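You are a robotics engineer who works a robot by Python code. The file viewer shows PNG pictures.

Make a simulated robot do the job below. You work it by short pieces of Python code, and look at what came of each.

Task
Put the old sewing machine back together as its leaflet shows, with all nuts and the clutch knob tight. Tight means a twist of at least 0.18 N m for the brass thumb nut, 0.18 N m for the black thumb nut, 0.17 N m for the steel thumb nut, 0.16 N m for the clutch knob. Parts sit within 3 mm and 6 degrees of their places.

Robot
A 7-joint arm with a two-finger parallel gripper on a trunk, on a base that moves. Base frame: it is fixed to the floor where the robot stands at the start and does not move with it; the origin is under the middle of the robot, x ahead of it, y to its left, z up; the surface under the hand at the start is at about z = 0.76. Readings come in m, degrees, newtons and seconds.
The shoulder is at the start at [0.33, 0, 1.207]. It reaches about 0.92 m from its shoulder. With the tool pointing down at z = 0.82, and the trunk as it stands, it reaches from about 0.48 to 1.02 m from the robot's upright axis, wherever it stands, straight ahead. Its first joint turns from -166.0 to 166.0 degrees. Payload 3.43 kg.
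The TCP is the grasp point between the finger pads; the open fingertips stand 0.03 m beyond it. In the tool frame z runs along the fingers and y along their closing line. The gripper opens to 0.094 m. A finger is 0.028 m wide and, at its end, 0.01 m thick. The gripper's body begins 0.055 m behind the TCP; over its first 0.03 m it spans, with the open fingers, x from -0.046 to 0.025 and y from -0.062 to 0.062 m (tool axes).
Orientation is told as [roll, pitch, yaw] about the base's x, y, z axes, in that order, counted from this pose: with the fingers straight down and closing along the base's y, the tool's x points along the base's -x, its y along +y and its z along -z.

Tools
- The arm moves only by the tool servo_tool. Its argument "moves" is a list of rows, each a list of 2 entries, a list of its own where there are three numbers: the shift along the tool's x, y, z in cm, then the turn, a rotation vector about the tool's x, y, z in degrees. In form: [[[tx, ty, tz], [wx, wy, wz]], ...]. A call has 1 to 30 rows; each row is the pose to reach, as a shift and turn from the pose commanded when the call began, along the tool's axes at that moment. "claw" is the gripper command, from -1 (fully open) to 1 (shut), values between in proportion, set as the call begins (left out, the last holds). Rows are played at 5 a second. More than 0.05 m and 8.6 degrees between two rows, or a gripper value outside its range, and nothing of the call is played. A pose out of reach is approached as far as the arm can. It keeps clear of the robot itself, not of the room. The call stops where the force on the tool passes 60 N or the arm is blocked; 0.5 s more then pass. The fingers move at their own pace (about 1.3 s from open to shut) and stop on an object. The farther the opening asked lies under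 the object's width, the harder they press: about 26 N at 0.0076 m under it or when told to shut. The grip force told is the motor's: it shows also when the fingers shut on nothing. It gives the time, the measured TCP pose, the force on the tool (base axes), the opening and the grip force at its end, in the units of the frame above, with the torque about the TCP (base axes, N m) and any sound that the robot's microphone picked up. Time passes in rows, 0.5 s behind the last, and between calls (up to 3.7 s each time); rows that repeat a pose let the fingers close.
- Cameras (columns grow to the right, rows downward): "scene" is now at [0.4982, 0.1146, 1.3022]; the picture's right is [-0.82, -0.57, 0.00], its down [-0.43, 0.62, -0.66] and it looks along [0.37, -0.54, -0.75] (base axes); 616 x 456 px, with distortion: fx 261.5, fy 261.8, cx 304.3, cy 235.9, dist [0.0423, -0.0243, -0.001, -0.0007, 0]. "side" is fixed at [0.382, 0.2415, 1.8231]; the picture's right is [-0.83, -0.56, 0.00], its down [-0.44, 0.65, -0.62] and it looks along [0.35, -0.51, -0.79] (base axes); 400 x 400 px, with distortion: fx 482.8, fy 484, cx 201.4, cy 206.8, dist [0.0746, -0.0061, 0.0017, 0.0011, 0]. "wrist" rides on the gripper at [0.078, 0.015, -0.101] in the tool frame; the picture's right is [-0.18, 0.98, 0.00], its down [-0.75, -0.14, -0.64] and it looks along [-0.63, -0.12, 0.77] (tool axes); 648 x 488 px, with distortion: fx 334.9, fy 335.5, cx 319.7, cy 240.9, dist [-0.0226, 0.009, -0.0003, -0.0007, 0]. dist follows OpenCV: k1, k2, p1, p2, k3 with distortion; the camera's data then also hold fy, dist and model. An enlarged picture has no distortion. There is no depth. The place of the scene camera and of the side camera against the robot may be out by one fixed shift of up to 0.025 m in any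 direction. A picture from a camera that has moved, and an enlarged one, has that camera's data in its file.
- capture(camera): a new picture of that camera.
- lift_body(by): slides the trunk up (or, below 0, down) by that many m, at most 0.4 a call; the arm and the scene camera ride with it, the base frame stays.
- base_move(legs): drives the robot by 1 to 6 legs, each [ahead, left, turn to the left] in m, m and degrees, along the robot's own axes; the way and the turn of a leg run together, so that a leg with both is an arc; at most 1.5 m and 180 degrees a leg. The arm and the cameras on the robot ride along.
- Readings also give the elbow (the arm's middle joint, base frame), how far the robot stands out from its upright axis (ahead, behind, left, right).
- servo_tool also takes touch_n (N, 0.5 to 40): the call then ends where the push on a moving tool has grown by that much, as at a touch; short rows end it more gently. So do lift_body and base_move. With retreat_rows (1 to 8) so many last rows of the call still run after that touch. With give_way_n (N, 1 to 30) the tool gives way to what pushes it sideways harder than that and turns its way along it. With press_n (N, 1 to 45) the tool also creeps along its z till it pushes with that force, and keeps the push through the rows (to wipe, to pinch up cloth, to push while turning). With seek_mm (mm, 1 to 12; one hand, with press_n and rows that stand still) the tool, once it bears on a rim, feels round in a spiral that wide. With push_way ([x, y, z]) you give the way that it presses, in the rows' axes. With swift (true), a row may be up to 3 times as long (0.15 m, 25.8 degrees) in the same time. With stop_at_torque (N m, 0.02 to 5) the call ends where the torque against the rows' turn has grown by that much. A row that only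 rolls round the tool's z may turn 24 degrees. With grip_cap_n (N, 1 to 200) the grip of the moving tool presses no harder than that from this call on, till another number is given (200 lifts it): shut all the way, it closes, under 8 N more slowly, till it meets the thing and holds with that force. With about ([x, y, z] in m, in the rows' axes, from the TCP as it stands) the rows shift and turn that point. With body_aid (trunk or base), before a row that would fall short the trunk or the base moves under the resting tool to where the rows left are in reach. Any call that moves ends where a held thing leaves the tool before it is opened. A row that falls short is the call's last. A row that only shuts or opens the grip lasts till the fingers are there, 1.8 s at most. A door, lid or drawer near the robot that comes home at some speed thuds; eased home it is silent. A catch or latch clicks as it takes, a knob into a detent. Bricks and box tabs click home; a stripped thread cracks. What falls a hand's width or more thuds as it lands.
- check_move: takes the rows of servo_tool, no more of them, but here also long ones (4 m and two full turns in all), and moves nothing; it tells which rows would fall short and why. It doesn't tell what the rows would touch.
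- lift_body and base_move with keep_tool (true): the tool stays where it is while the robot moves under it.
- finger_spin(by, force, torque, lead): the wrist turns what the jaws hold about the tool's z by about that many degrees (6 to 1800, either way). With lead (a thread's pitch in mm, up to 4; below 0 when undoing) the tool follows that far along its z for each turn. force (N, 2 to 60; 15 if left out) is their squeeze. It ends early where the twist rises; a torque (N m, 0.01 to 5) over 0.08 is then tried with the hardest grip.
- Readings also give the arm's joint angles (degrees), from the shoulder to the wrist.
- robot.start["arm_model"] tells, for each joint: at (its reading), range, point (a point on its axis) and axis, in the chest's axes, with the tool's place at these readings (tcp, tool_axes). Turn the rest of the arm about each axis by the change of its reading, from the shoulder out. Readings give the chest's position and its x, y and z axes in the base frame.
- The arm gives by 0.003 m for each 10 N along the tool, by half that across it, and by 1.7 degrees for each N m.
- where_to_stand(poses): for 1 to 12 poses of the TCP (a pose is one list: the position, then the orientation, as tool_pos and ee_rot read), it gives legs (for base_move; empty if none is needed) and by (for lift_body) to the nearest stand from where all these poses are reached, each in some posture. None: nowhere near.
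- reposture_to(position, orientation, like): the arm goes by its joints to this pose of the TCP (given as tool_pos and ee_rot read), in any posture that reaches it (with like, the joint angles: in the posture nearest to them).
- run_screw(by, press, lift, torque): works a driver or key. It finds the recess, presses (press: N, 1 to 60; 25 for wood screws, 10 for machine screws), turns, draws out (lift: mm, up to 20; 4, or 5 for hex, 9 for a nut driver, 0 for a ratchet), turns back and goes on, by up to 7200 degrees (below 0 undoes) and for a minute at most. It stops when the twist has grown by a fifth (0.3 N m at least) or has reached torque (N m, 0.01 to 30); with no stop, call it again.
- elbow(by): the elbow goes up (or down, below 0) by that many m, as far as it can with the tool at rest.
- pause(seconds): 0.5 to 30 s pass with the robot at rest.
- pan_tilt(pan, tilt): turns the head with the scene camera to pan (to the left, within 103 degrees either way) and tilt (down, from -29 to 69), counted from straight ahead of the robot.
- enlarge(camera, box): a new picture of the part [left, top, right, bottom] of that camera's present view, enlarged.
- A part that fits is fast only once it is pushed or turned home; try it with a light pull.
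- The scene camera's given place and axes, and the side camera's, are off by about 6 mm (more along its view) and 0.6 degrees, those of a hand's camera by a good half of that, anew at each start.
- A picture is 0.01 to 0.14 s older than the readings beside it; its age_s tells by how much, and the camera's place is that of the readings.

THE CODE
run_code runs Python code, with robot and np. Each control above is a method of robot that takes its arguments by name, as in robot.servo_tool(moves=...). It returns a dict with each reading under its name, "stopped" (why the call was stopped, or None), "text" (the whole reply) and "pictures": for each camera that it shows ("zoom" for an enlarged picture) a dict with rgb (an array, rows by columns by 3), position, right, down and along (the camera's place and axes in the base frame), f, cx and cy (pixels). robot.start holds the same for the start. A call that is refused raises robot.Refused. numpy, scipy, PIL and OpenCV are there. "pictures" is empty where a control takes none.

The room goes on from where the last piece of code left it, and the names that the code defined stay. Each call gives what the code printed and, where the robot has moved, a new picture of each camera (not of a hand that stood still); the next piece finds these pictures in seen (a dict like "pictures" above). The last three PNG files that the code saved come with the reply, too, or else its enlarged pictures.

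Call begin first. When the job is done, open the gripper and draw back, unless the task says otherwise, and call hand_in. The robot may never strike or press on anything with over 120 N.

Request:
begin()

```text
The code runs in /workdir/runs/start0.
time_s: 0.0
tool_pos: [0.5951, 0.2722, 1.1707]
ee_rot: [0.1, -0.1, 0.0]
contact_force: [-0.5, 0.7, 0.3]
moment: [0.02, 0.02, 0.0]
finger_gap: 0.0939
grip_force: 0.0
joint angles: [-97.2, 90.8, 62.9, 109.0, -100.2, -115.2, -14.2]
elbow: [0.3187, 0.3735, 1.2272]
trunk travel left (down, up): [-0.402, 0.208]
robot x, y, heading: [-0.0011, -0.0011, -0.2]
stands out: [0.66, 0.45, 0.435, 0.29]
chest position: [0.3305, -0.0008, 1.2065]
chest axes: [[1.0, 0.0, -0.0001], [0.0, 1.0, -0.0001], [0.0001, 0.0001, 1.0]]
head pan, tilt: [-55.2, 49.0]
at 0 s; pictures: scene, wrist, side
```

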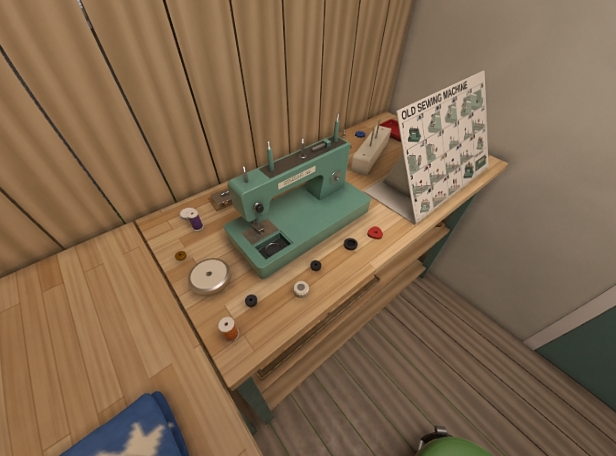

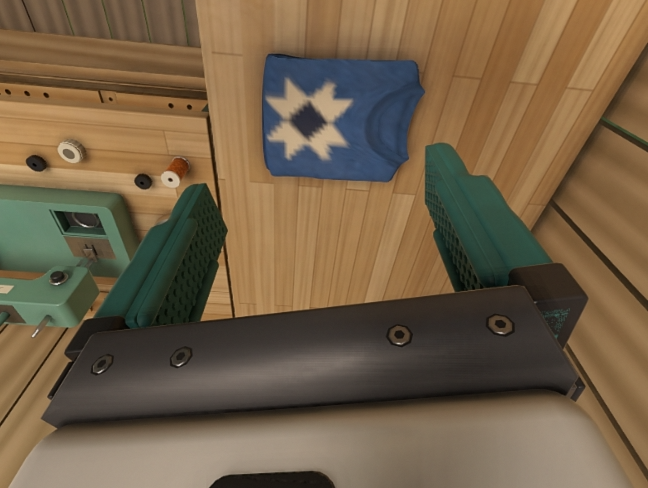

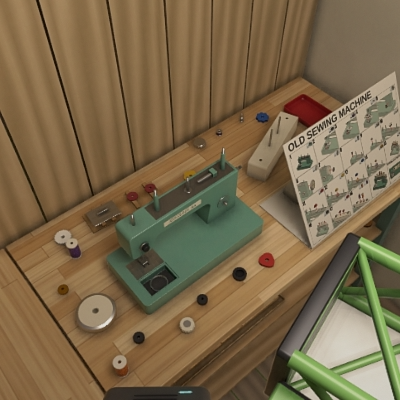

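```python
import json
print({k:v for k,v in robot.start.items() if k not in('pictures',)})
for k,p in robot.start['pictures'].items():
    print(k,{a:b for a,b in p.items() if a!='rgb'})
r=robot.enlarge(camera='scene',box=[385,60,505,230])
r2=robot.enlarge(camera='side',box=[270,70,400,250])
print({a:b for a,b in r['pictures']['zoom'].items() if a!='rgb'}, r['pictures']['zoom']['rgb'].shape)
print(r['text'])
```

```text
{'stopped': None, 'text': 'time_s: 0.0\ntool_pos: [0.5951, 0.2722, 1.1707]\nee_rot: [0.1, -0.1, 0.0]\ncontact_force: [-0.5, 0.7, 0.3]\nmoment: [0.02, 0.02, 0.0]\nfinger_gap: 0.0939\ngrip_force: 0.0\njoint angles: [-97.2, 90.8, 62.9, 109.0, -100.2, -115.2, -14.2]\nelbow: [0.3187, 0.3735, 1.2272]\ntrunk travel left (down, up): [-0.402, 0.208]\nrobot x, y, heading: [-0.0011, -0.0011, -0.2]\nstands out: [0.66, 0.45, 0.435, 0.29]\nchest position: [0.3305, -0.0008, 1.2065]\nchest axes: [[1.0, 0.0, -0.0001], [0.0, 1.0, -0.0001], [0.0001, 0.0001, 1.0]]\nhead pan, tilt: [-55.2, 49.0]', 'time_s': 0.0, 'tool_pos': [0.5951, 0.2722, 1.1707], 'ee_rot': [0.1, -0.1, 0.0], 'contact_force': [-0.5, 0.7, 0.3], 'moment': [0.02, 0.02, 0.0], 'finger_gap': 0.0939, 'grip_force': 0.0, 'joint angles': [-97.2, 90.8, 62.9, 109.0, -100.2, -115.2, -14.2], 'elbow': [0.3187, 0.3735, 1.2272], 'trunk travel left (down, up)': [-0.402, 0.208], 'robot x, y, heading': [-0.0011, -0.0011, -0.2], 'stands out': [0.66, 0.45, 0.435, 0.29], 'chest position': [0.3305, -0.0008, 1.2065], 'chest axes': [[1.0, 0.0, -0.0001], [0.0, 1.0, -0.0001], [0.0001, 0.0001, 1.0]], 'head pan, tilt': [-55.2, 49.0], 'arm_model': {'at': [-97.22, 90.75, 62.91, 108.95, -100.18, -115.17, -14.19], 'range': [[-164.0, 164.0], [-66.0, 124.0], [-147.0, 147.0], [2.0, 147.0], [-164.0, 164.0], [-115.0, 115.0], [-172.0, 172.0]], 'point':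 [[-0.0002, -0.0002, 0.1003], [-0.0002, -0.0002, 0.0003], [-0.0141, 0.1102, 0.0017], [-0.0136, 0.3718, 0.0223], [0.085, 0.3849, 0.0732], [0.2653, 0.2726, 0.1685], [0.2654, 0.2726, 0.0985]], 'axis': [[0.0001, 0.0001, -1.0], [0.9921, 0.1257, 0.0001], [-0.1257, 0.992, 0.0133], [0.4504, 0.069, -0.8902], [0.8768, -0.222, 0.4264], [-0.2452, -0.9695, -0.0006], [0.0014, 0.0003, -1.0]], 'slides': [False, False, False, False, False, False, False], 'tcp': [0.2656, 0.2727, -0.0365], 'tool_axes': [[-1.0, 0.0, -0.0014], [0.0, 1.0, 0.0003], [0.0014, 0.0003, -1.0]]}}
scene {'position': array([0.4982, 0.1146, 1.3022]), 'right': array([-8.212e-01, -5.706e-01,  2.000e-04]), 'down': array([-0.4306,  0.6196, -0.6563]), 'along': array([ 0.3743, -0.539 , -0.7545]), 'f': 261.5, 'cx': 304.3, 'cy': 235.9, 'fy': 261.8, 'dist': array([ 0.0423, -0.0243, -0.001 , -0.0007,  0.    ]), 'model': 'radial', 'age_s': 0.05}
wrist {'position': array([0.5172, 0.2884, 1.2728]), 'right': array([ 1.830e-01,  9.831e-01, -9.000e-04]), 'down': array([ 0.7529, -0.1395,  0.6433]), 'along': array([ 0.6323, -0.1184, -0.7657]), 'f': 334.9, 'cx': 319.7, 'cy': 240.9, 'fy': 335.5, 'dist': array([-0.0226,  0.009 , -0.0003, -0.0007,  0.    ]), 'model': 'radial', 'age_s': 0.037}
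side {'position': array([0.382 , 0.2415, 1.8231]), 'right': array([-0.8275, -0.5615,  0.    ]), 'down': array([-0.4425,  0.6522, -0.6155]), 'along': array([ 0.3456, -0.5093, -0.7882]), 'f': 482.8, 'cx': 201.4, 'cy': 206.8, 'fy': 484.0, 'dist': array([ 0.0746, -0.0061,  0.0017,  0.0011,  0.    ]), 'model': 'radial', 'age_s': 0.059}
{'position': array([0.4982, 0.1146, 1.3022]), 'right': array([-8.212e-01, -5.706e-01,  2.000e-04]), 'down': array([-0.4306,  0.6196, -0.6563]), 'along': array([ 0.3743, -0.539 , -0.7545]), 'f': 713.2, 'cx': -70.4, 'cy': 470.9, 'age_s': 0.05} (456, 616, 3)
2.73 times; it has an f, cx and cy of its own
at 0 s; pictures: 002_zoom.png, 003_zoom.png
```

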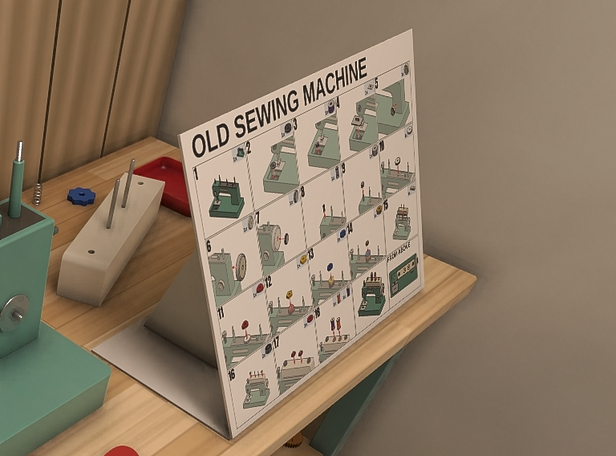

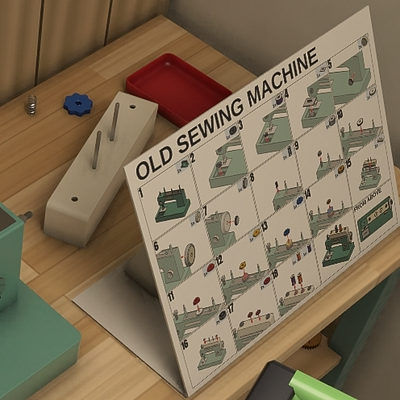

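```python
import cv2
from PIL import Image
from scipy.spatial.transform import Rotation as Rot
def ray(p,u,v):
    if 'dist' in p and p.get('dist') is not None:
        K=np.array([[p['f'],0,p['cx']],[0,p.get('fy',p['f']),p['cy']],[0,0,1]])
        x,y=cv2.undistortPoints(np.array([[[u,v]]],float),K,np.array(p['dist'],float))[0,0]
    else:
        x=(u-p['cx'])/p['f']; y=(v-p['cy'])/p.get('fy',p['f'])
    d=np.array(p['along'])+x*np.array(p['right'])+y*np.array(p['down'])
    return np.array(p['position']),d/np.linalg.norm(d)
def onz(p,u,v,z):
    o,d=ray(p,u,v); return o+d*(z-o[2])/d[2]
def proj(p,X):
    X=np.atleast_2d(np.array(X,float))-np.array(p['position'])
    c=np.stack([X@p['right'],X@p['down'],X@p['along']],1)
    K=np.array([[p['f'],0,p['cx']],[0,p.get('fy',p['f']),p['cy']],[0,0,1]])
    d=np.array(p['dist'],float) if p.get('dist') is not None else np.zeros(5)
    return cv2.projectPoints(c,np.zeros(3),np.zeros(3),K,d)[0][:,0,:].squeeze()
def tri(obs):
    A=np.zeros((3,3));b=np.zeros(3);rs=[]
    for p,u,v in obs:
        o,d=ray(p,u,v);M=np.eye(3)-np.outer(d,d);A+=M;b+=M@o;rs.append((o,M))
    X=np.linalg.solve(A,b)
    return X,[round(float(np.linalg.norm(M@(X-o)))*1000,1) for o,M in rs]
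np.set_printoptions(precision=4,suppress=True)
S=robot.start['pictures']['scene'];SD=robot.start['pictures']['side']
for n,(u,v) in dict(frontL=(230,390),frontR=(508,160),backL=(135,221),backR=(385,112),leafL=(416,224),leafR=(487,168),wheel=(209,275),machFL=(264,279),machFR=(370,209)).items():
    print(n,onz(S,u,v,0.76))
a=robot.enlarge(camera='side',box=[40,170,200,330])
b=robot.enlarge(camera='side',box=[160,90,320,250])
c=robot.enlarge(camera='scene',box=[160,140,400,350])
```

```text
frontL [0.6671 0.1057 0.76  ]
frontR [ 0.3715 -0.9863  0.76  ]
backL [ 1.1946 -0.0436  0.76  ]
backR [ 0.8918 -1.1006  0.76  ]
leafL [ 0.5319 -0.4906  0.76  ]
leafR [ 0.4231 -0.8919  0.76  ]
wheel [ 0.8849 -0.0383  0.76  ]
machFL [ 0.7684 -0.1051  0.76  ]
machFR [ 0.6659 -0.4735  0.76  ]
at 0 s; pictures: 004_zoom.png, 005_zoom.png, 006_zoom.png
```

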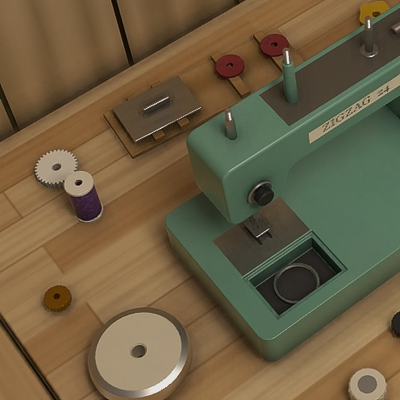

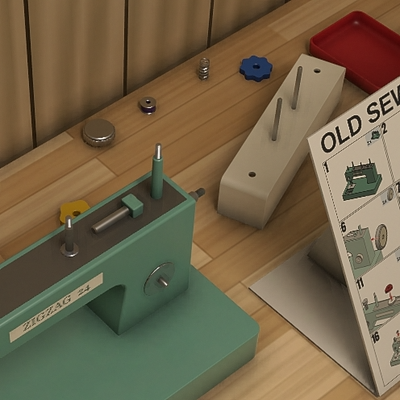

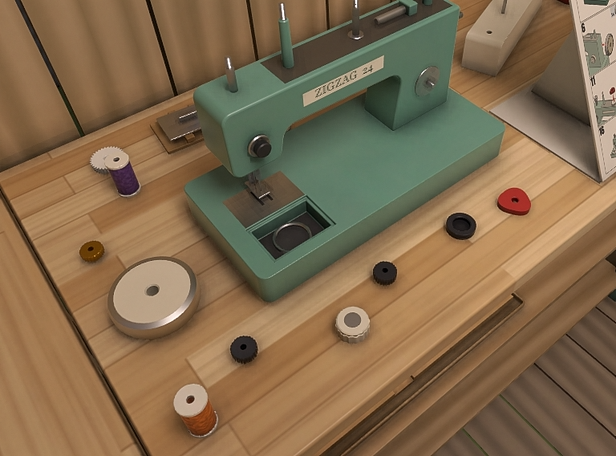

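```python
def save(p,name):
    Image.fromarray(np.asarray(p['rgb'] if isinstance(p,dict) else p).astype(np.uint8)).save(name)
ims=[];SV={}
for pan,tilt in [(-100,55),(-50,69),(20,69),(90,60)]:
    r=robot.pan_tilt(pan=pan,tilt=tilt)
    p=r['pictures'].get('scene') or robot.capture(camera='scene')['pictures']['scene']
    SV[pan]=p;ims.append(p['rgb'])
    print(p['position'])
save(np.vstack([np.hstack(ims[:2]),np.hstack(ims[2:])]),'sv.png')
print(r['text'])
```

```text
[0.4265 0.1069 1.2923]
[0.4853 0.1439 1.2734]
[0.5052 0.2182 1.2734]
[0.442  0.2772 1.2848]
time_s: 6.7
tool_pos: [0.5951, 0.2722, 1.1707]
ee_rot: [0.1, -0.1, 0.0]
contact_force: [0.7, -0.4, 0.1]
moment: [-0.02, -0.01, 0.03]
finger_gap: 0.0939
grip_force: 0.0
joint angles: [-97.2, 90.8, 62.9, 109.0, -100.2, -115.2, -14.2]
elbow: [0.3187, 0.3735, 1.2272]
trunk travel left (down, up): [-0.402, 0.208]
robot x, y, heading: [-0.0011, -0.0011, -0.2]
stands out: [0.66, 0.45, 0.435, 0.29]
chest position: [0.3305, -0.0008, 1.2065]
chest axes: [[1.0, 0.0, -0.0001], [0.0, 1.0, -0.0001], [0.0001, 0.0001, 1.0]]
head pan, tilt: [90.1, 60.0]
at 7 s; pictures: scene, wrist, side, sv.png
```

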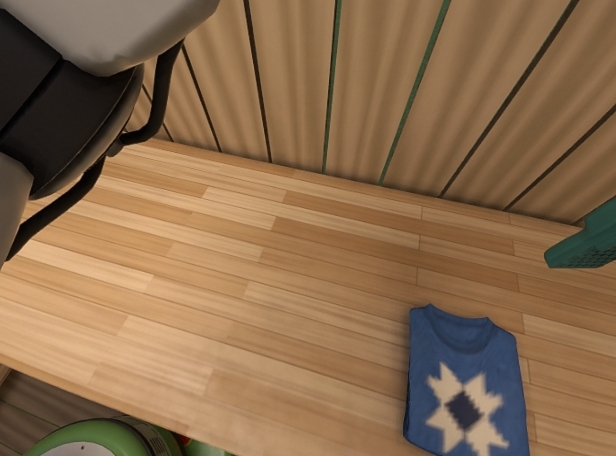

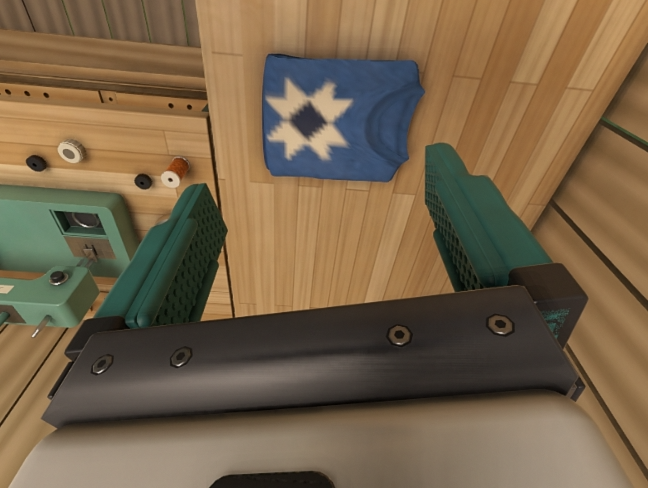

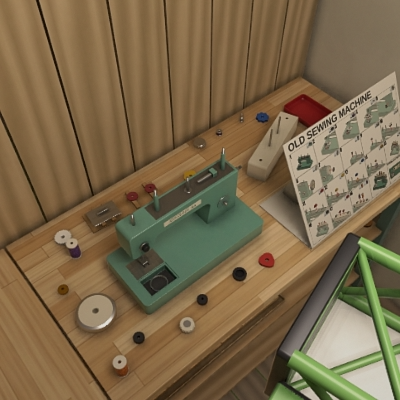

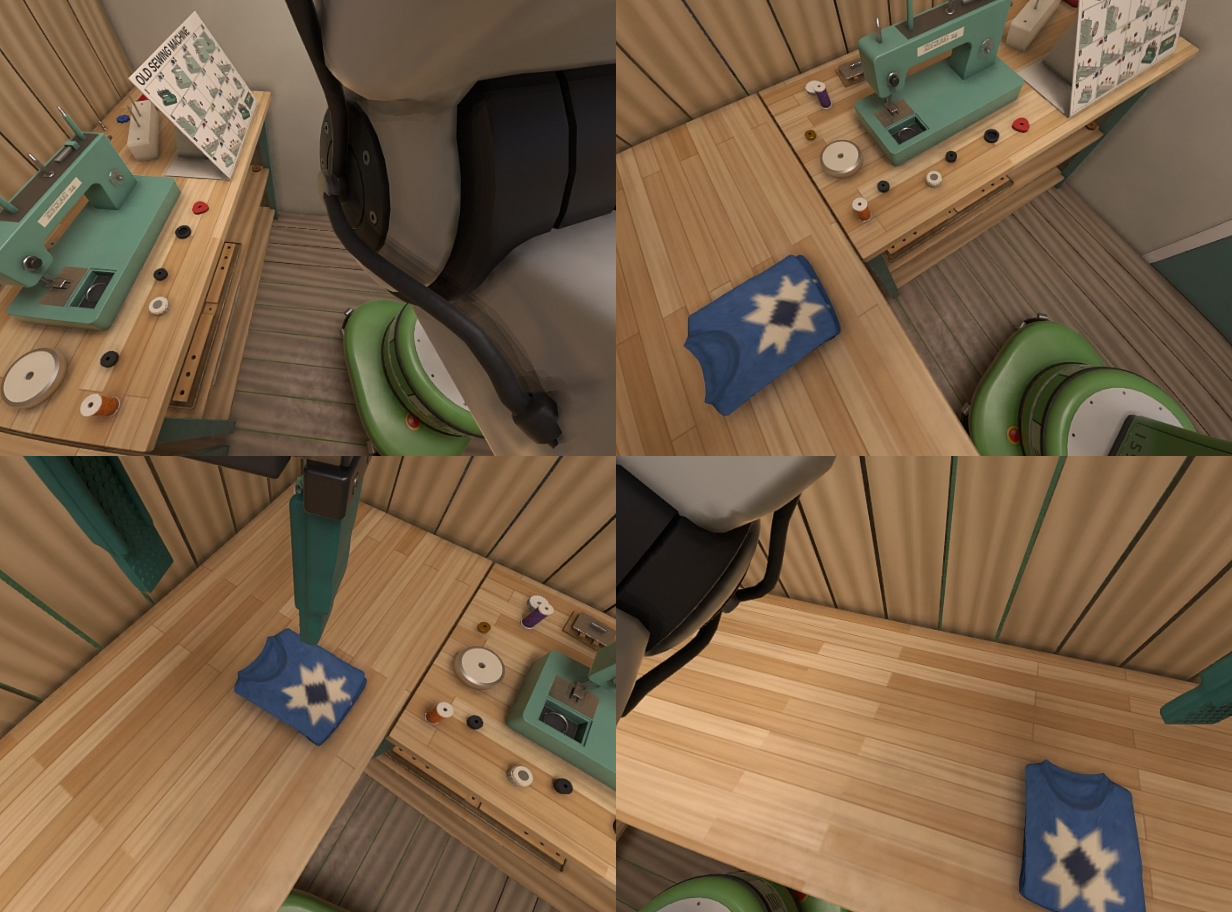

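```python
import time
p=SV[-50]
for n,(u,v,z) in dict(baseFR=(434,322,0.2),baseFL=(354,410,0.2),wall1=(452,190,0),wall2=(610,345,0),leg=(278,297,0),edge=(360,455,0.76)).items():
    X=onz(p,u,v,z);d=X[:2]-[0.667,0.106];print(n,X,d@[0.965,-0.26],d@[0.26,0.965])
r=robot.base_move(legs=[[0,-0.18,0],[0,0,-14.9]])
print(r['text'])
r=robot.pan_tilt(pan=-30,tilt=50)
```

```text
baseFR [ 0.1392 -0.2247  0.2   ] -0.4233600256728497 -0.4564043929135272
baseFL [0.2054 0.2088 0.2   ] -0.4721334617185871 -0.02083162389404107
wall1 [ 0.3516 -0.9696  0.    ] -0.02476196615090311 -1.1199274870890588
wall2 [-0.5824 -0.7135  0.    ] -0.9925834307103959 -1.1156564728632405
leg [0.6982 0.0856 0.    ] 0.03539866029052431 -0.011598515986609463
edge [0.3091 0.2173 0.76  ] -0.3743501653503616 0.014341871622964167
time_s: 9.2
tool_pos: [0.6462, -0.0595, 1.1703]
ee_rot: [0.0, 0.0, -14.4]
contact_force: [-0.1, 0.0, 0.3]
moment: [-0.03, 0.01, 0.0]
finger_gap: 0.0939
grip_force: 0.1
joint angles: [-97.2, 90.8, 62.9, 109.0, -100.2, -115.2, -14.2]
elbow: [0.4005, 0.1057, 1.2293]
trunk travel left (down, up): [-0.402, 0.208]
robot x, y, heading: [-0.0028, -0.1781, -14.3]
stands out: [0.66, 0.45, 0.435, 0.333]
chest position: [0.3198, -0.2589, 1.2071]
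chest axes: [[0.9686, -0.2486, -0.0002], [0.2486, 0.9686, -0.0001], [0.0002, 0.0001, 1.0]]
head pan, tilt: [90.1, 60.0]
at 12 s; pictures: scene, wrist, side
```

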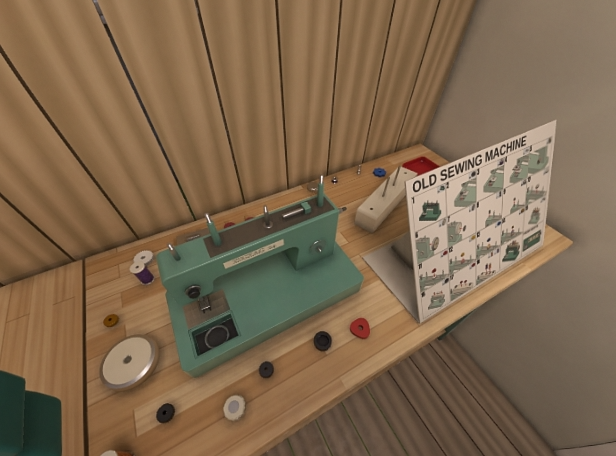

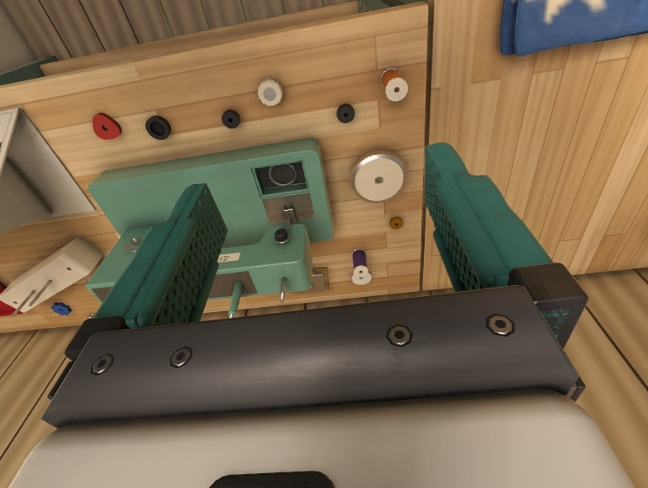

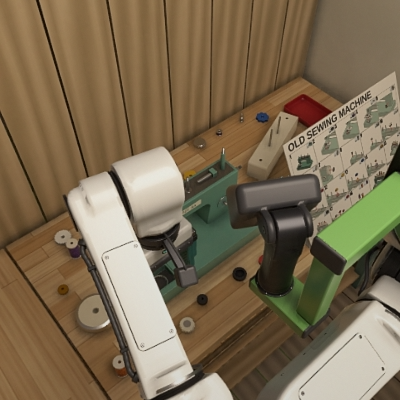

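```python
r=robot.pan_tilt(pan=-65,tilt=35)
p=robot.capture(camera='scene')['pictures']['scene']
save(p,'s.png')
print(p['position'])
```

```text
[ 0.4979 -0.2086  1.3281]
at 13 s; pictures: scene, wrist, side, s.png
```

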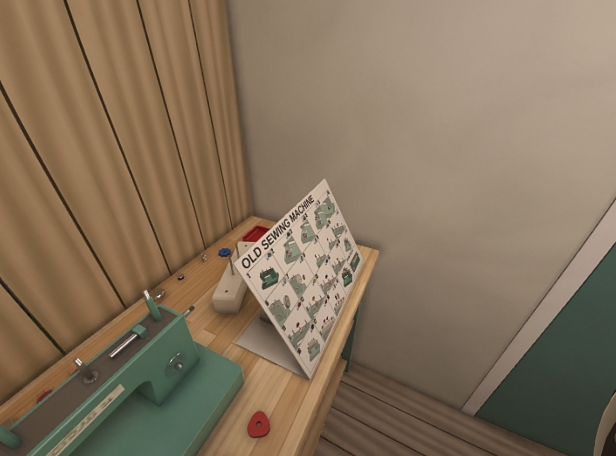

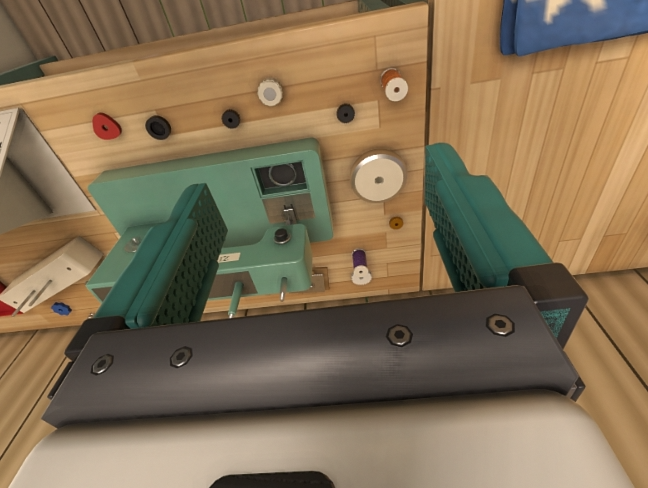

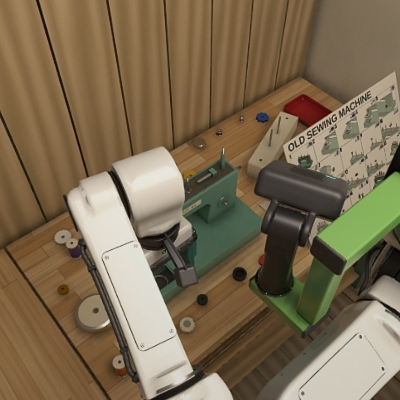

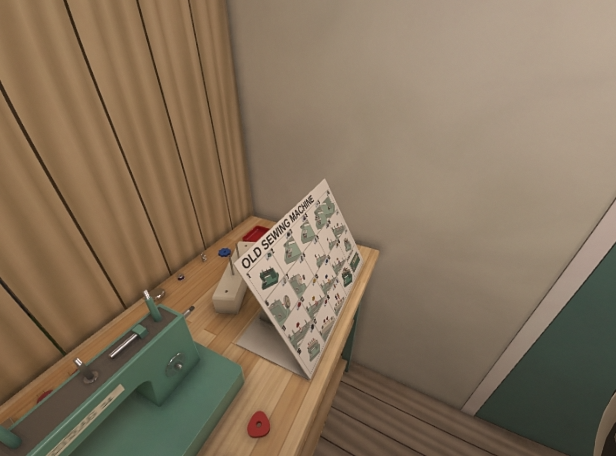

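```python
R0=np.diag([-1.,1,-1])
def eR(e): return Rot.from_euler('xyz',e,degrees=True).as_matrix()@R0
def Re(R): return Rot.from_matrix(R@R0).as_euler('xyz',degrees=True)
def rv(v): return Rot.from_rotvec(np.radians(np.array(v,float))).as_matrix()
def Rx(a): return rv([a,0,0])
def Ry(a): return rv([0,a,0])
def Rz(a): return rv([0,0,a])
TH=-15.1; RT=Rz(TH); OT=np.array([0.667,0.106,0])
def W(x): return OT+RT@np.array(x,float)
def Tb(X): return RT.T@(np.array(X,float)-OT)
class St: pass
st=St()
def upd(r):
    if 'tool_pos' in r:
        st.r=r; st.p=Tb(r['tool_pos']); st.R=RT.T@eR(r['ee_rot']); st.F=RT.T@np.array(r['contact_force']); st.M=RT.T@np.array(r['moment']); st.gap=r['finger_gap']; st.q=np.array(r['joint angles'])
    return r
def show(tag=''):
    r=st.r
    print(tag,'p',st.p,'e',Re(st.R).round(1),'F',st.F.round(1),'M',st.M.round(2),'gap',st.gap,'grip',r['grip_force'],'q',r['joint angles'],'stop:',r.get('stopped'), ('SOUND '+str([r[k] for k in r if 'sound' in k])) if any('sound' in k for k in r) else '')
def tp(p):
    "picture with camera data in the table frame"
    q=dict(p);q['position']=Tb(p['position'])
    for k in('right','down','along'): q[k]=RT.T@np.array(p[k])
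    return q
def ori(yaw=0,pitch=0,roll=0):
    "tool down, turned by yaw; pitch>0 swings the fingers ahead"
    return Rz(yaw)@Ry(-pitch)@Rx(roll)@R0
def interp(p0,Ra,p1,Rb,dl=0.035,da=7):
    w=Rot.from_matrix(Ra.T@Rb).as_rotvec()
    n=max(1,int(np.ceil(max(np.linalg.norm(p1-p0)/dl,np.degrees(np.linalg.norm(w))/da))))
    return [(p0+(p1-p0)*i/n,Ra@Rot.from_rotvec(w*i/n).as_matrix()) for i in range(1,n+1)]
def mkrows(poses,p0,Ra):
    return [[(Ra.T@(p-p0)*100).round(4).tolist(),np.degrees(Rot.from_matrix(Ra.T@R).as_rotvec()).round(3).tolist()] for p,R in poses]
def chk(*wps):
    r=robot.check_move(moves=mkrows([(np.array(p,float),R) for p,R in wps],st.p,st.R));print(r['text']);return r
upd(robot.pause(seconds=0.5));show()
chk(([-0.03,-0.62,1.13],ori(-35,15)))
```

```text
p [ 0.023  -0.1652  1.1703] e [ 0.  -0.1  0.7] F [-0.2  1.   0.1] M [-0.    0.05  0.  ] gap 0.0939 grip 0.0 q [-97.2, 90.8, 62.9, 109.0, -100.2, -115.2, -14.2] stop: None 
would fall short: row 1 (row 1: the arm would meet the robot's body; short by 0.34 m and 29.0 degrees; another posture of the arm reaches the last pose; with body_aid the robot looks for a place from which the rows are in reach)
at 14 s; pictures: scene, wrist, side
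```

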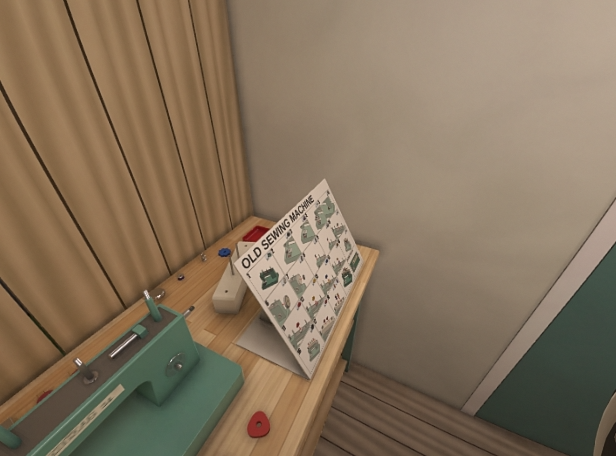

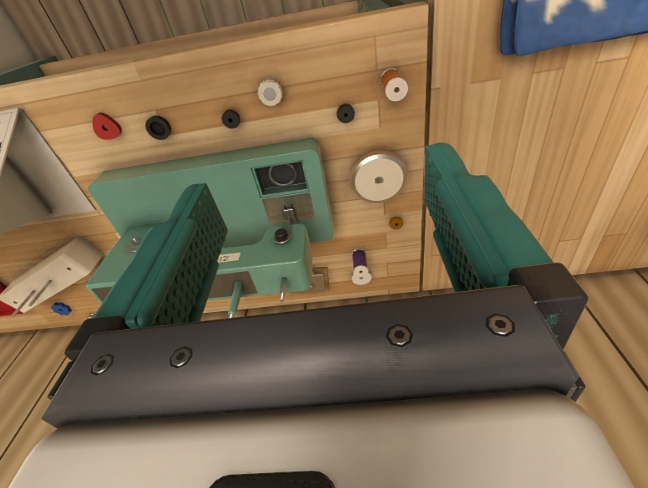

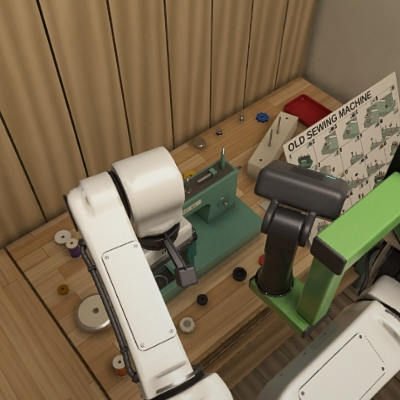

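```python
r=upd(robot.lift_body(by=0.2,keep_tool=True));print(r['text'])
chk(([0.03,-0.3,1.08],ori(0,0)),([-0.05,-0.55,1.05],ori(-20,15)),([-0.1,-0.7,1.0],ori(-20,25)))
```

```text
time_s: 17.0
tool_pos: [0.6457, -0.0604, 1.1685]
ee_rot: [0.0, -0.1, -14.4]
contact_force: [-0.6, 0.2, 1.1]
moment: [-0.01, -0.01, 0.0]
finger_gap: 0.0939
grip_force: 0.1
joint angles: [-103.4, 73.2, 82.5, 115.8, -77.8, -103.7, -9.8]
elbow: [0.3648, 0.0954, 1.3027]
trunk travel left (down, up): [-0.602, 0.008]
robot x, y, heading: [-0.0028, -0.1781, -14.3]
stands out: [0.648, 0.45, 0.431, 0.333]
chest position: [0.3197, -0.2578, 1.4059]
chest axes: [[0.9686, -0.2486, -0.0001], [0.2486, 0.9686, -0.0002], [0.0002, 0.0001, 1.0]]
head pan, tilt: [-65.1, 35.0]
would fall short: row 2 (row 2: joint 4 at its end (1 is at the shoulder); short by 0.055 m and 5.0 degrees; another posture of the arm reaches the last pose; with body_aid the robot looks for a place from which the rows are in reach)
at 17 s; pictures: scene, wrist, side
```

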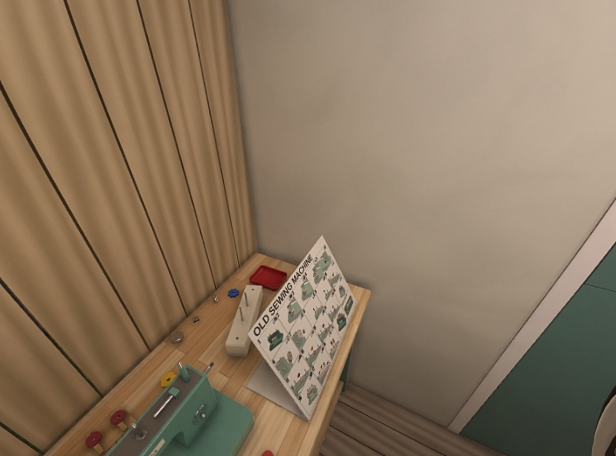

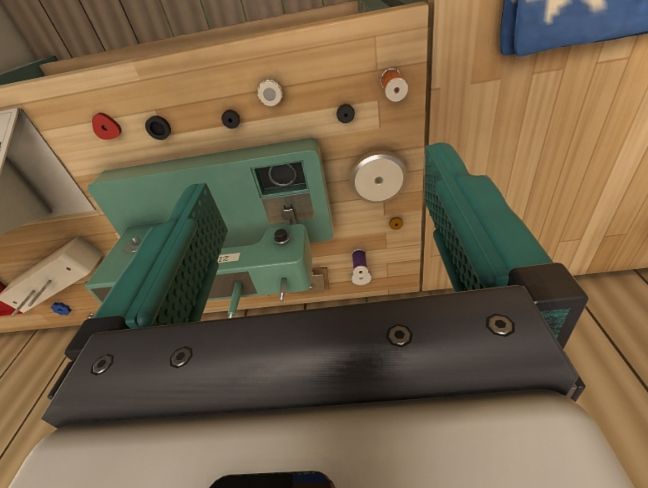

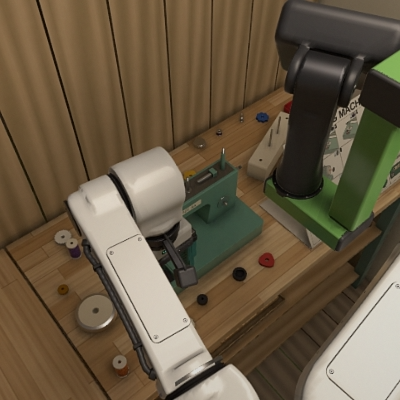

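```python
AM=robot.start['arm_model']
def fk(q,chest=None,cax=None):
    "returns tcp, R, joint points in the table frame"
    r=st.r
    if chest is None: chest=Tb(r['chest position'])
    if cax is None: cax=RT.T@np.array(r['chest axes']).T
    Rm=np.eye(3);t=np.zeros(3);pts=[];axs=[]
    for i in range(7):
        P=np.array(AM['point'][i]);ax=np.array(AM['axis'][i]);ax=ax/np.linalg.norm(ax)
        pts.append(chest+cax@(Rm@P+t));axs.append(cax@Rm@ax)
        Ri=rv(ax*(q[i]-AM['at'][i]))
        t=t+Rm@(P-Ri@P);Rm=Rm@Ri
    return chest+cax@(Rm@np.array(AM['tcp'])+t),cax@Rm@np.array(AM['tool_axes']).T,np.array(pts),np.array(axs)
print(fk(st.q)[:3],st.p)
def play(poses,**kw):
    r=None
    while poses:
        ch,poses=poses[:30],poses[30:]
        r=upd(robot.servo_tool(moves=mkrows(ch,st.p,st.R),**kw))
        if r['stopped']: print('STOPPED',r['stopped']);break
        if np.linalg.norm(st.p-ch[-1][0])>0.01 and 'press_n' not in kw: print('SHORT',r['text']);break
    return r
def go(*wps,dl=0.035,da=7,**kw):
    ps=[];p,R=st.p,st.R
    for w in wps:
        p1=np.array(w[0],float);R1=w[1] if w[1] is not None else R
        ps+=interp(p,R,p1,R1,dl,da);p,R=p1,R1
    return play(ps,**kw)
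r=upd(robot.base_move(legs=[[-0.2,-0.2,0]]));show();print(Tb(r['chest position']))
chk(([-0.12,-0.55,1.08],ori(0,10)),([-0.08,-0.8,1.0],ori(0,30)))
```

```text
(array([ 0.0217, -0.1656,  1.1693]), array([[-0.9999, -0.0121,  0.0013],
       [-0.0121,  0.9999, -0.0008],
       [-0.0014, -0.0009, -1.    ]]), array([[-0.2407, -0.4419,  1.5062],
       [-0.2407, -0.4419,  1.4062],
       [-0.2666, -0.3386,  1.374 ],
       [-0.2915, -0.087 ,  1.3036],
       [-0.1829, -0.0673,  1.321 ],
       [ 0.0214, -0.1655,  1.3743],
       [ 0.0215, -0.1655,  1.3043]])) [ 0.0228 -0.1662  1.1685]
 p [-0.1761 -0.3637  1.171 ] e [-0.1 -0.1  0.9] F [ 0.9  0.2 -0.1] M [-0.01  0.02  0.01] gap 0.0939 grip 0.1 q [-103.4, 73.2, 82.4, 115.8, -77.8, -103.8, -9.9] stop: None 
[-0.4374 -0.6404  1.406 ]
every row is in reach
at 19 s; pictures: scene, wrist, side
```

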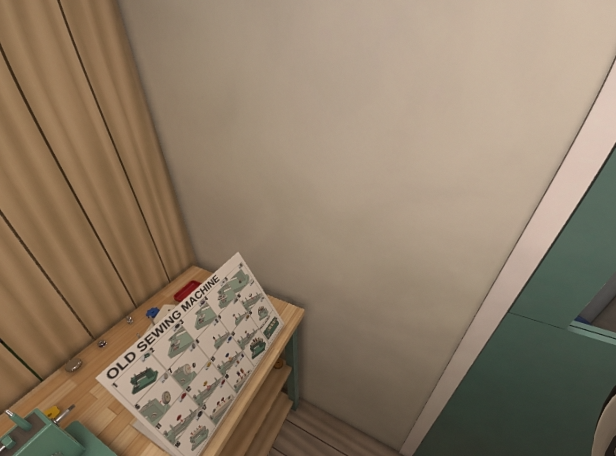

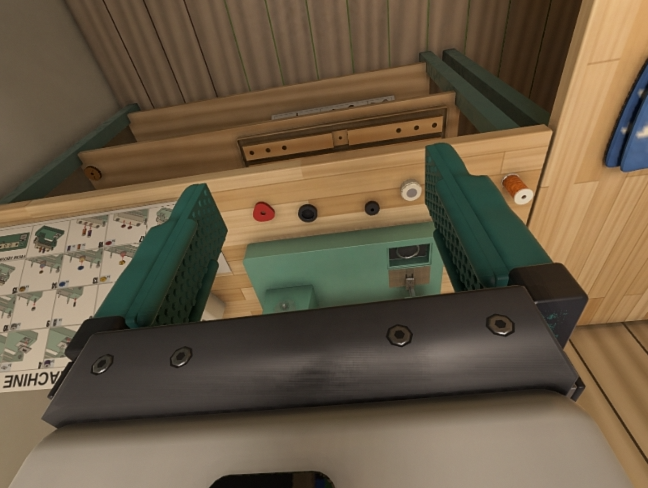

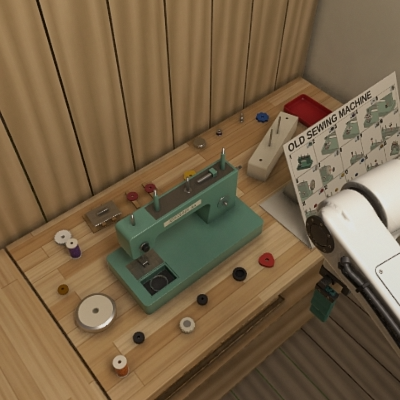

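```python
chk(([-0.12,-0.55,1.08],ori(0,15)),([-0.07,-0.82,1.06],ori(0,50)))
go(([-0.12,-0.55,1.08],ori(0,15)),([-0.07,-0.82,1.06],ori(0,50)));show();print(Tb(st.r['elbow']))
```

```text
every row is in reach
 p [-0.0712 -0.8187  1.0583] e [ -0.  -49.7   0.3] F [ 0.   0.2 -1. ] M [0.03 0.01 0.01] gap 0.0939 grip 0.1 q [-50.9, 36.3, 104.5, 136.0, 8.7, -100.1, -61.1] stop: None 
[-0.2789 -0.4952  1.1027]
at 23 s; pictures: scene, wrist, side
```

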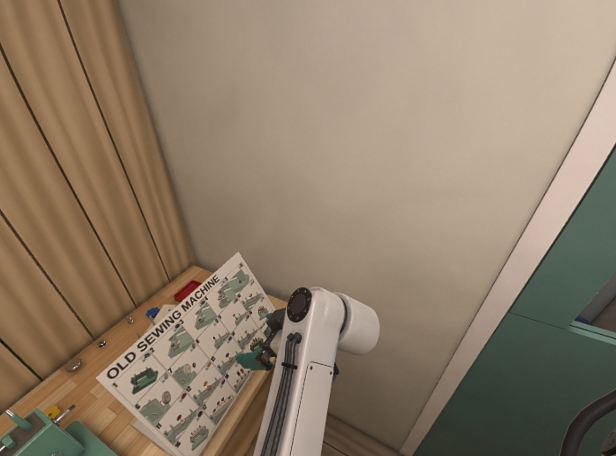

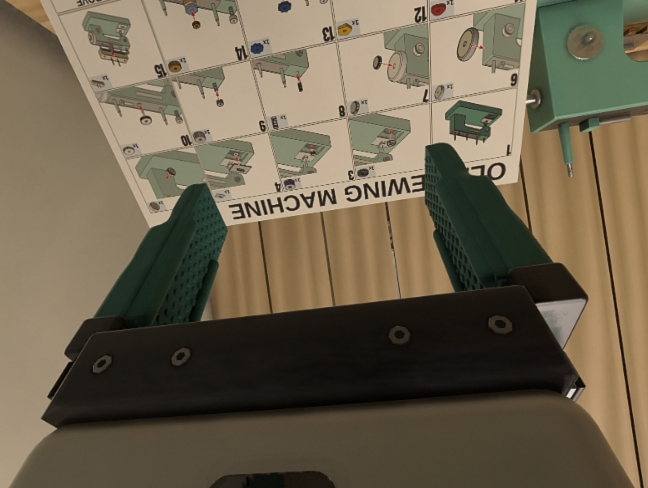

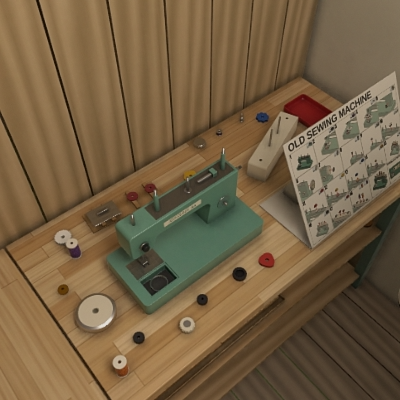

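```python
w=tp(seen['wrist']);sd=tp(seen['side']);sc=tp(seen['scene'])
TL,e1=tri([(w,518,182),(sd,285,146),(sc,96,378)]);TR,e2=tri([(w,150,228),(sd,397,72),(sc,238,252)])
BL=onz(sd,312,248,0.76)
print(TL,e1,TR,e2,BL)
ex=(TR-TL);LW=np.linalg.norm(ex);ex/=LW;ey=BL-TL;ey-=ex*(ey@ex);LH=np.linalg.norm(ey);ey/=LH;print(LW,LH,ex,ey)
def zoom(cam,box):
    return tp(robot.enlarge(camera=cam,box=[int(round(b)) for b in box])['pictures']['zoom'])
def rect(p,o,ex,ey,wd,ht,res):
    nx,ny=int(wd/res),int(ht/res)
    gx,gy=np.meshgrid(np.arange(nx)*res,np.arange(ny)*res)
    X=np.array(o)+gx[...,None]*np.array(ex)+gy[...,None]*np.array(ey)
    uv=proj(p,X.reshape(-1,3)).reshape(ny,nx,2).astype(np.float32)
    return cv2.remap(p['rgb'].astype(np.uint8),uv[...,0],uv[...,1],cv2.INTER_CUBIC)
save(rect(w,TL-0.01*ex-0.01*ey,ex,ey,LW+0.02,LH+0.02,0.0005),'leaf.png')
```

```text
[ 0.1786 -0.6152  1.0253] [9.9, 7.1, 9.5] [ 0.1768 -1.0406  1.0168] [7.1, 5.6, 12.2] [ 0.0275 -0.615   0.76  ]
0.42550119585412427 0.30522706082747797 [-0.0043 -0.9998 -0.0198] [-0.4949  0.0193 -0.8687]
at 23 s; pictures: leaf.png
```

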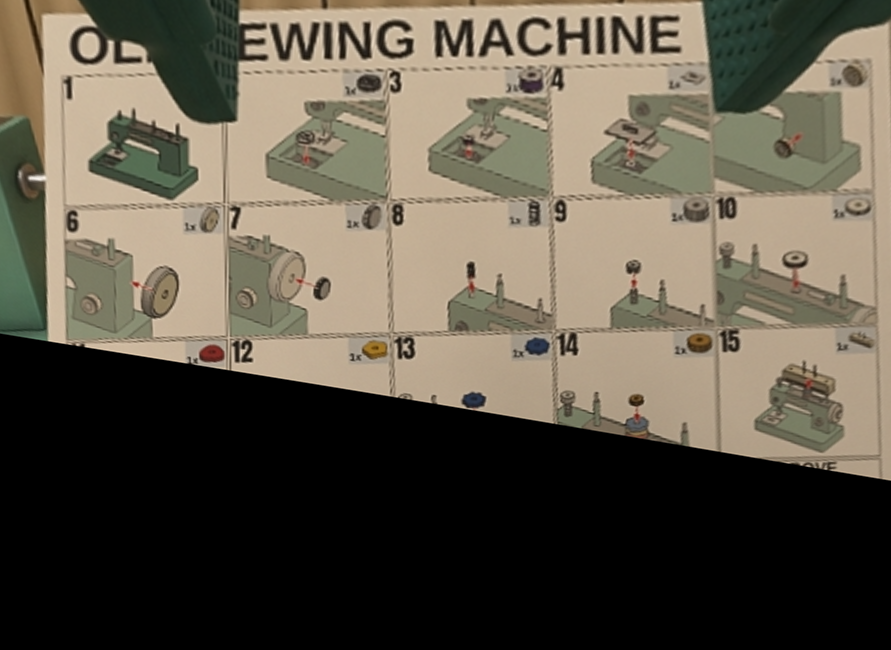

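```python
def cellc(n):
    i=(n-1)%5;j=(n-1)//5
    return TL+ex*(0.022+0.0812*i)+ey*(0.026+0.0655*j-0.0015*i)
def cellimg(n,w,res=0.00013):
    o=cellc(n)-0.004*ex-0.004*ey
    cs=proj(w,[o,o+ex*0.09,o+ey*0.075,o+ex*0.09+ey*0.075])
    b=[max(0,cs[:,0].min()),max(0,cs[:,1].min()),min(647,cs[:,0].max()),min(487,cs[:,1].max())]
    z=zoom('wrist',b)
    return rect(z,o,ex,ey,0.09,0.075,res)
go(([-0.06,-0.82,1.06],ori(0,38)));show()
w=tp(robot.capture(camera='wrist')['pictures']['wrist'])
go(([-0.04,-0.82,1.10],ori(0,48)));show()
w=tp(robot.capture(camera='wrist')['pictures']['wrist'])
C={n:cellimg(n,w) for n in range(1,11)}
save(np.vstack([np.hstack([C[2],C[3]]),np.hstack([C[4],C[5]])]),'c1.png')
save(np.vstack([np.hstack([C[6],C[7]]),np.hstack([C[8],C[9]])]),'c2.png')
save(np.hstack([C[1],C[10]]),'c3.png')
```

```text
p [-0.0599 -0.8203  1.0602] e [ -0.3 -38.   -0.4] F [ 0.8  0.2 -0.2] M [ 0.03  0.05 -0.02] gap 0.0939 grip 0.0 q [-46.2, 33.0, 90.6, 131.5, -4.5, -104.0, -53.4] stop: None 
 p [-0.0401 -0.8212  1.1004] e [  0.8 -48.   -0.4] F [ 0.5 -0.1  0.3] M [ 0.02 -0.03 -0.02] gap 0.0939 grip 0.0 q [-42.8, 35.6, 88.5, 134.8, 2.4, -104.1, -53.7] stop: None
at 24 s; pictures: scene, wrist, side, c1.png, c2.png, c3.png
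```

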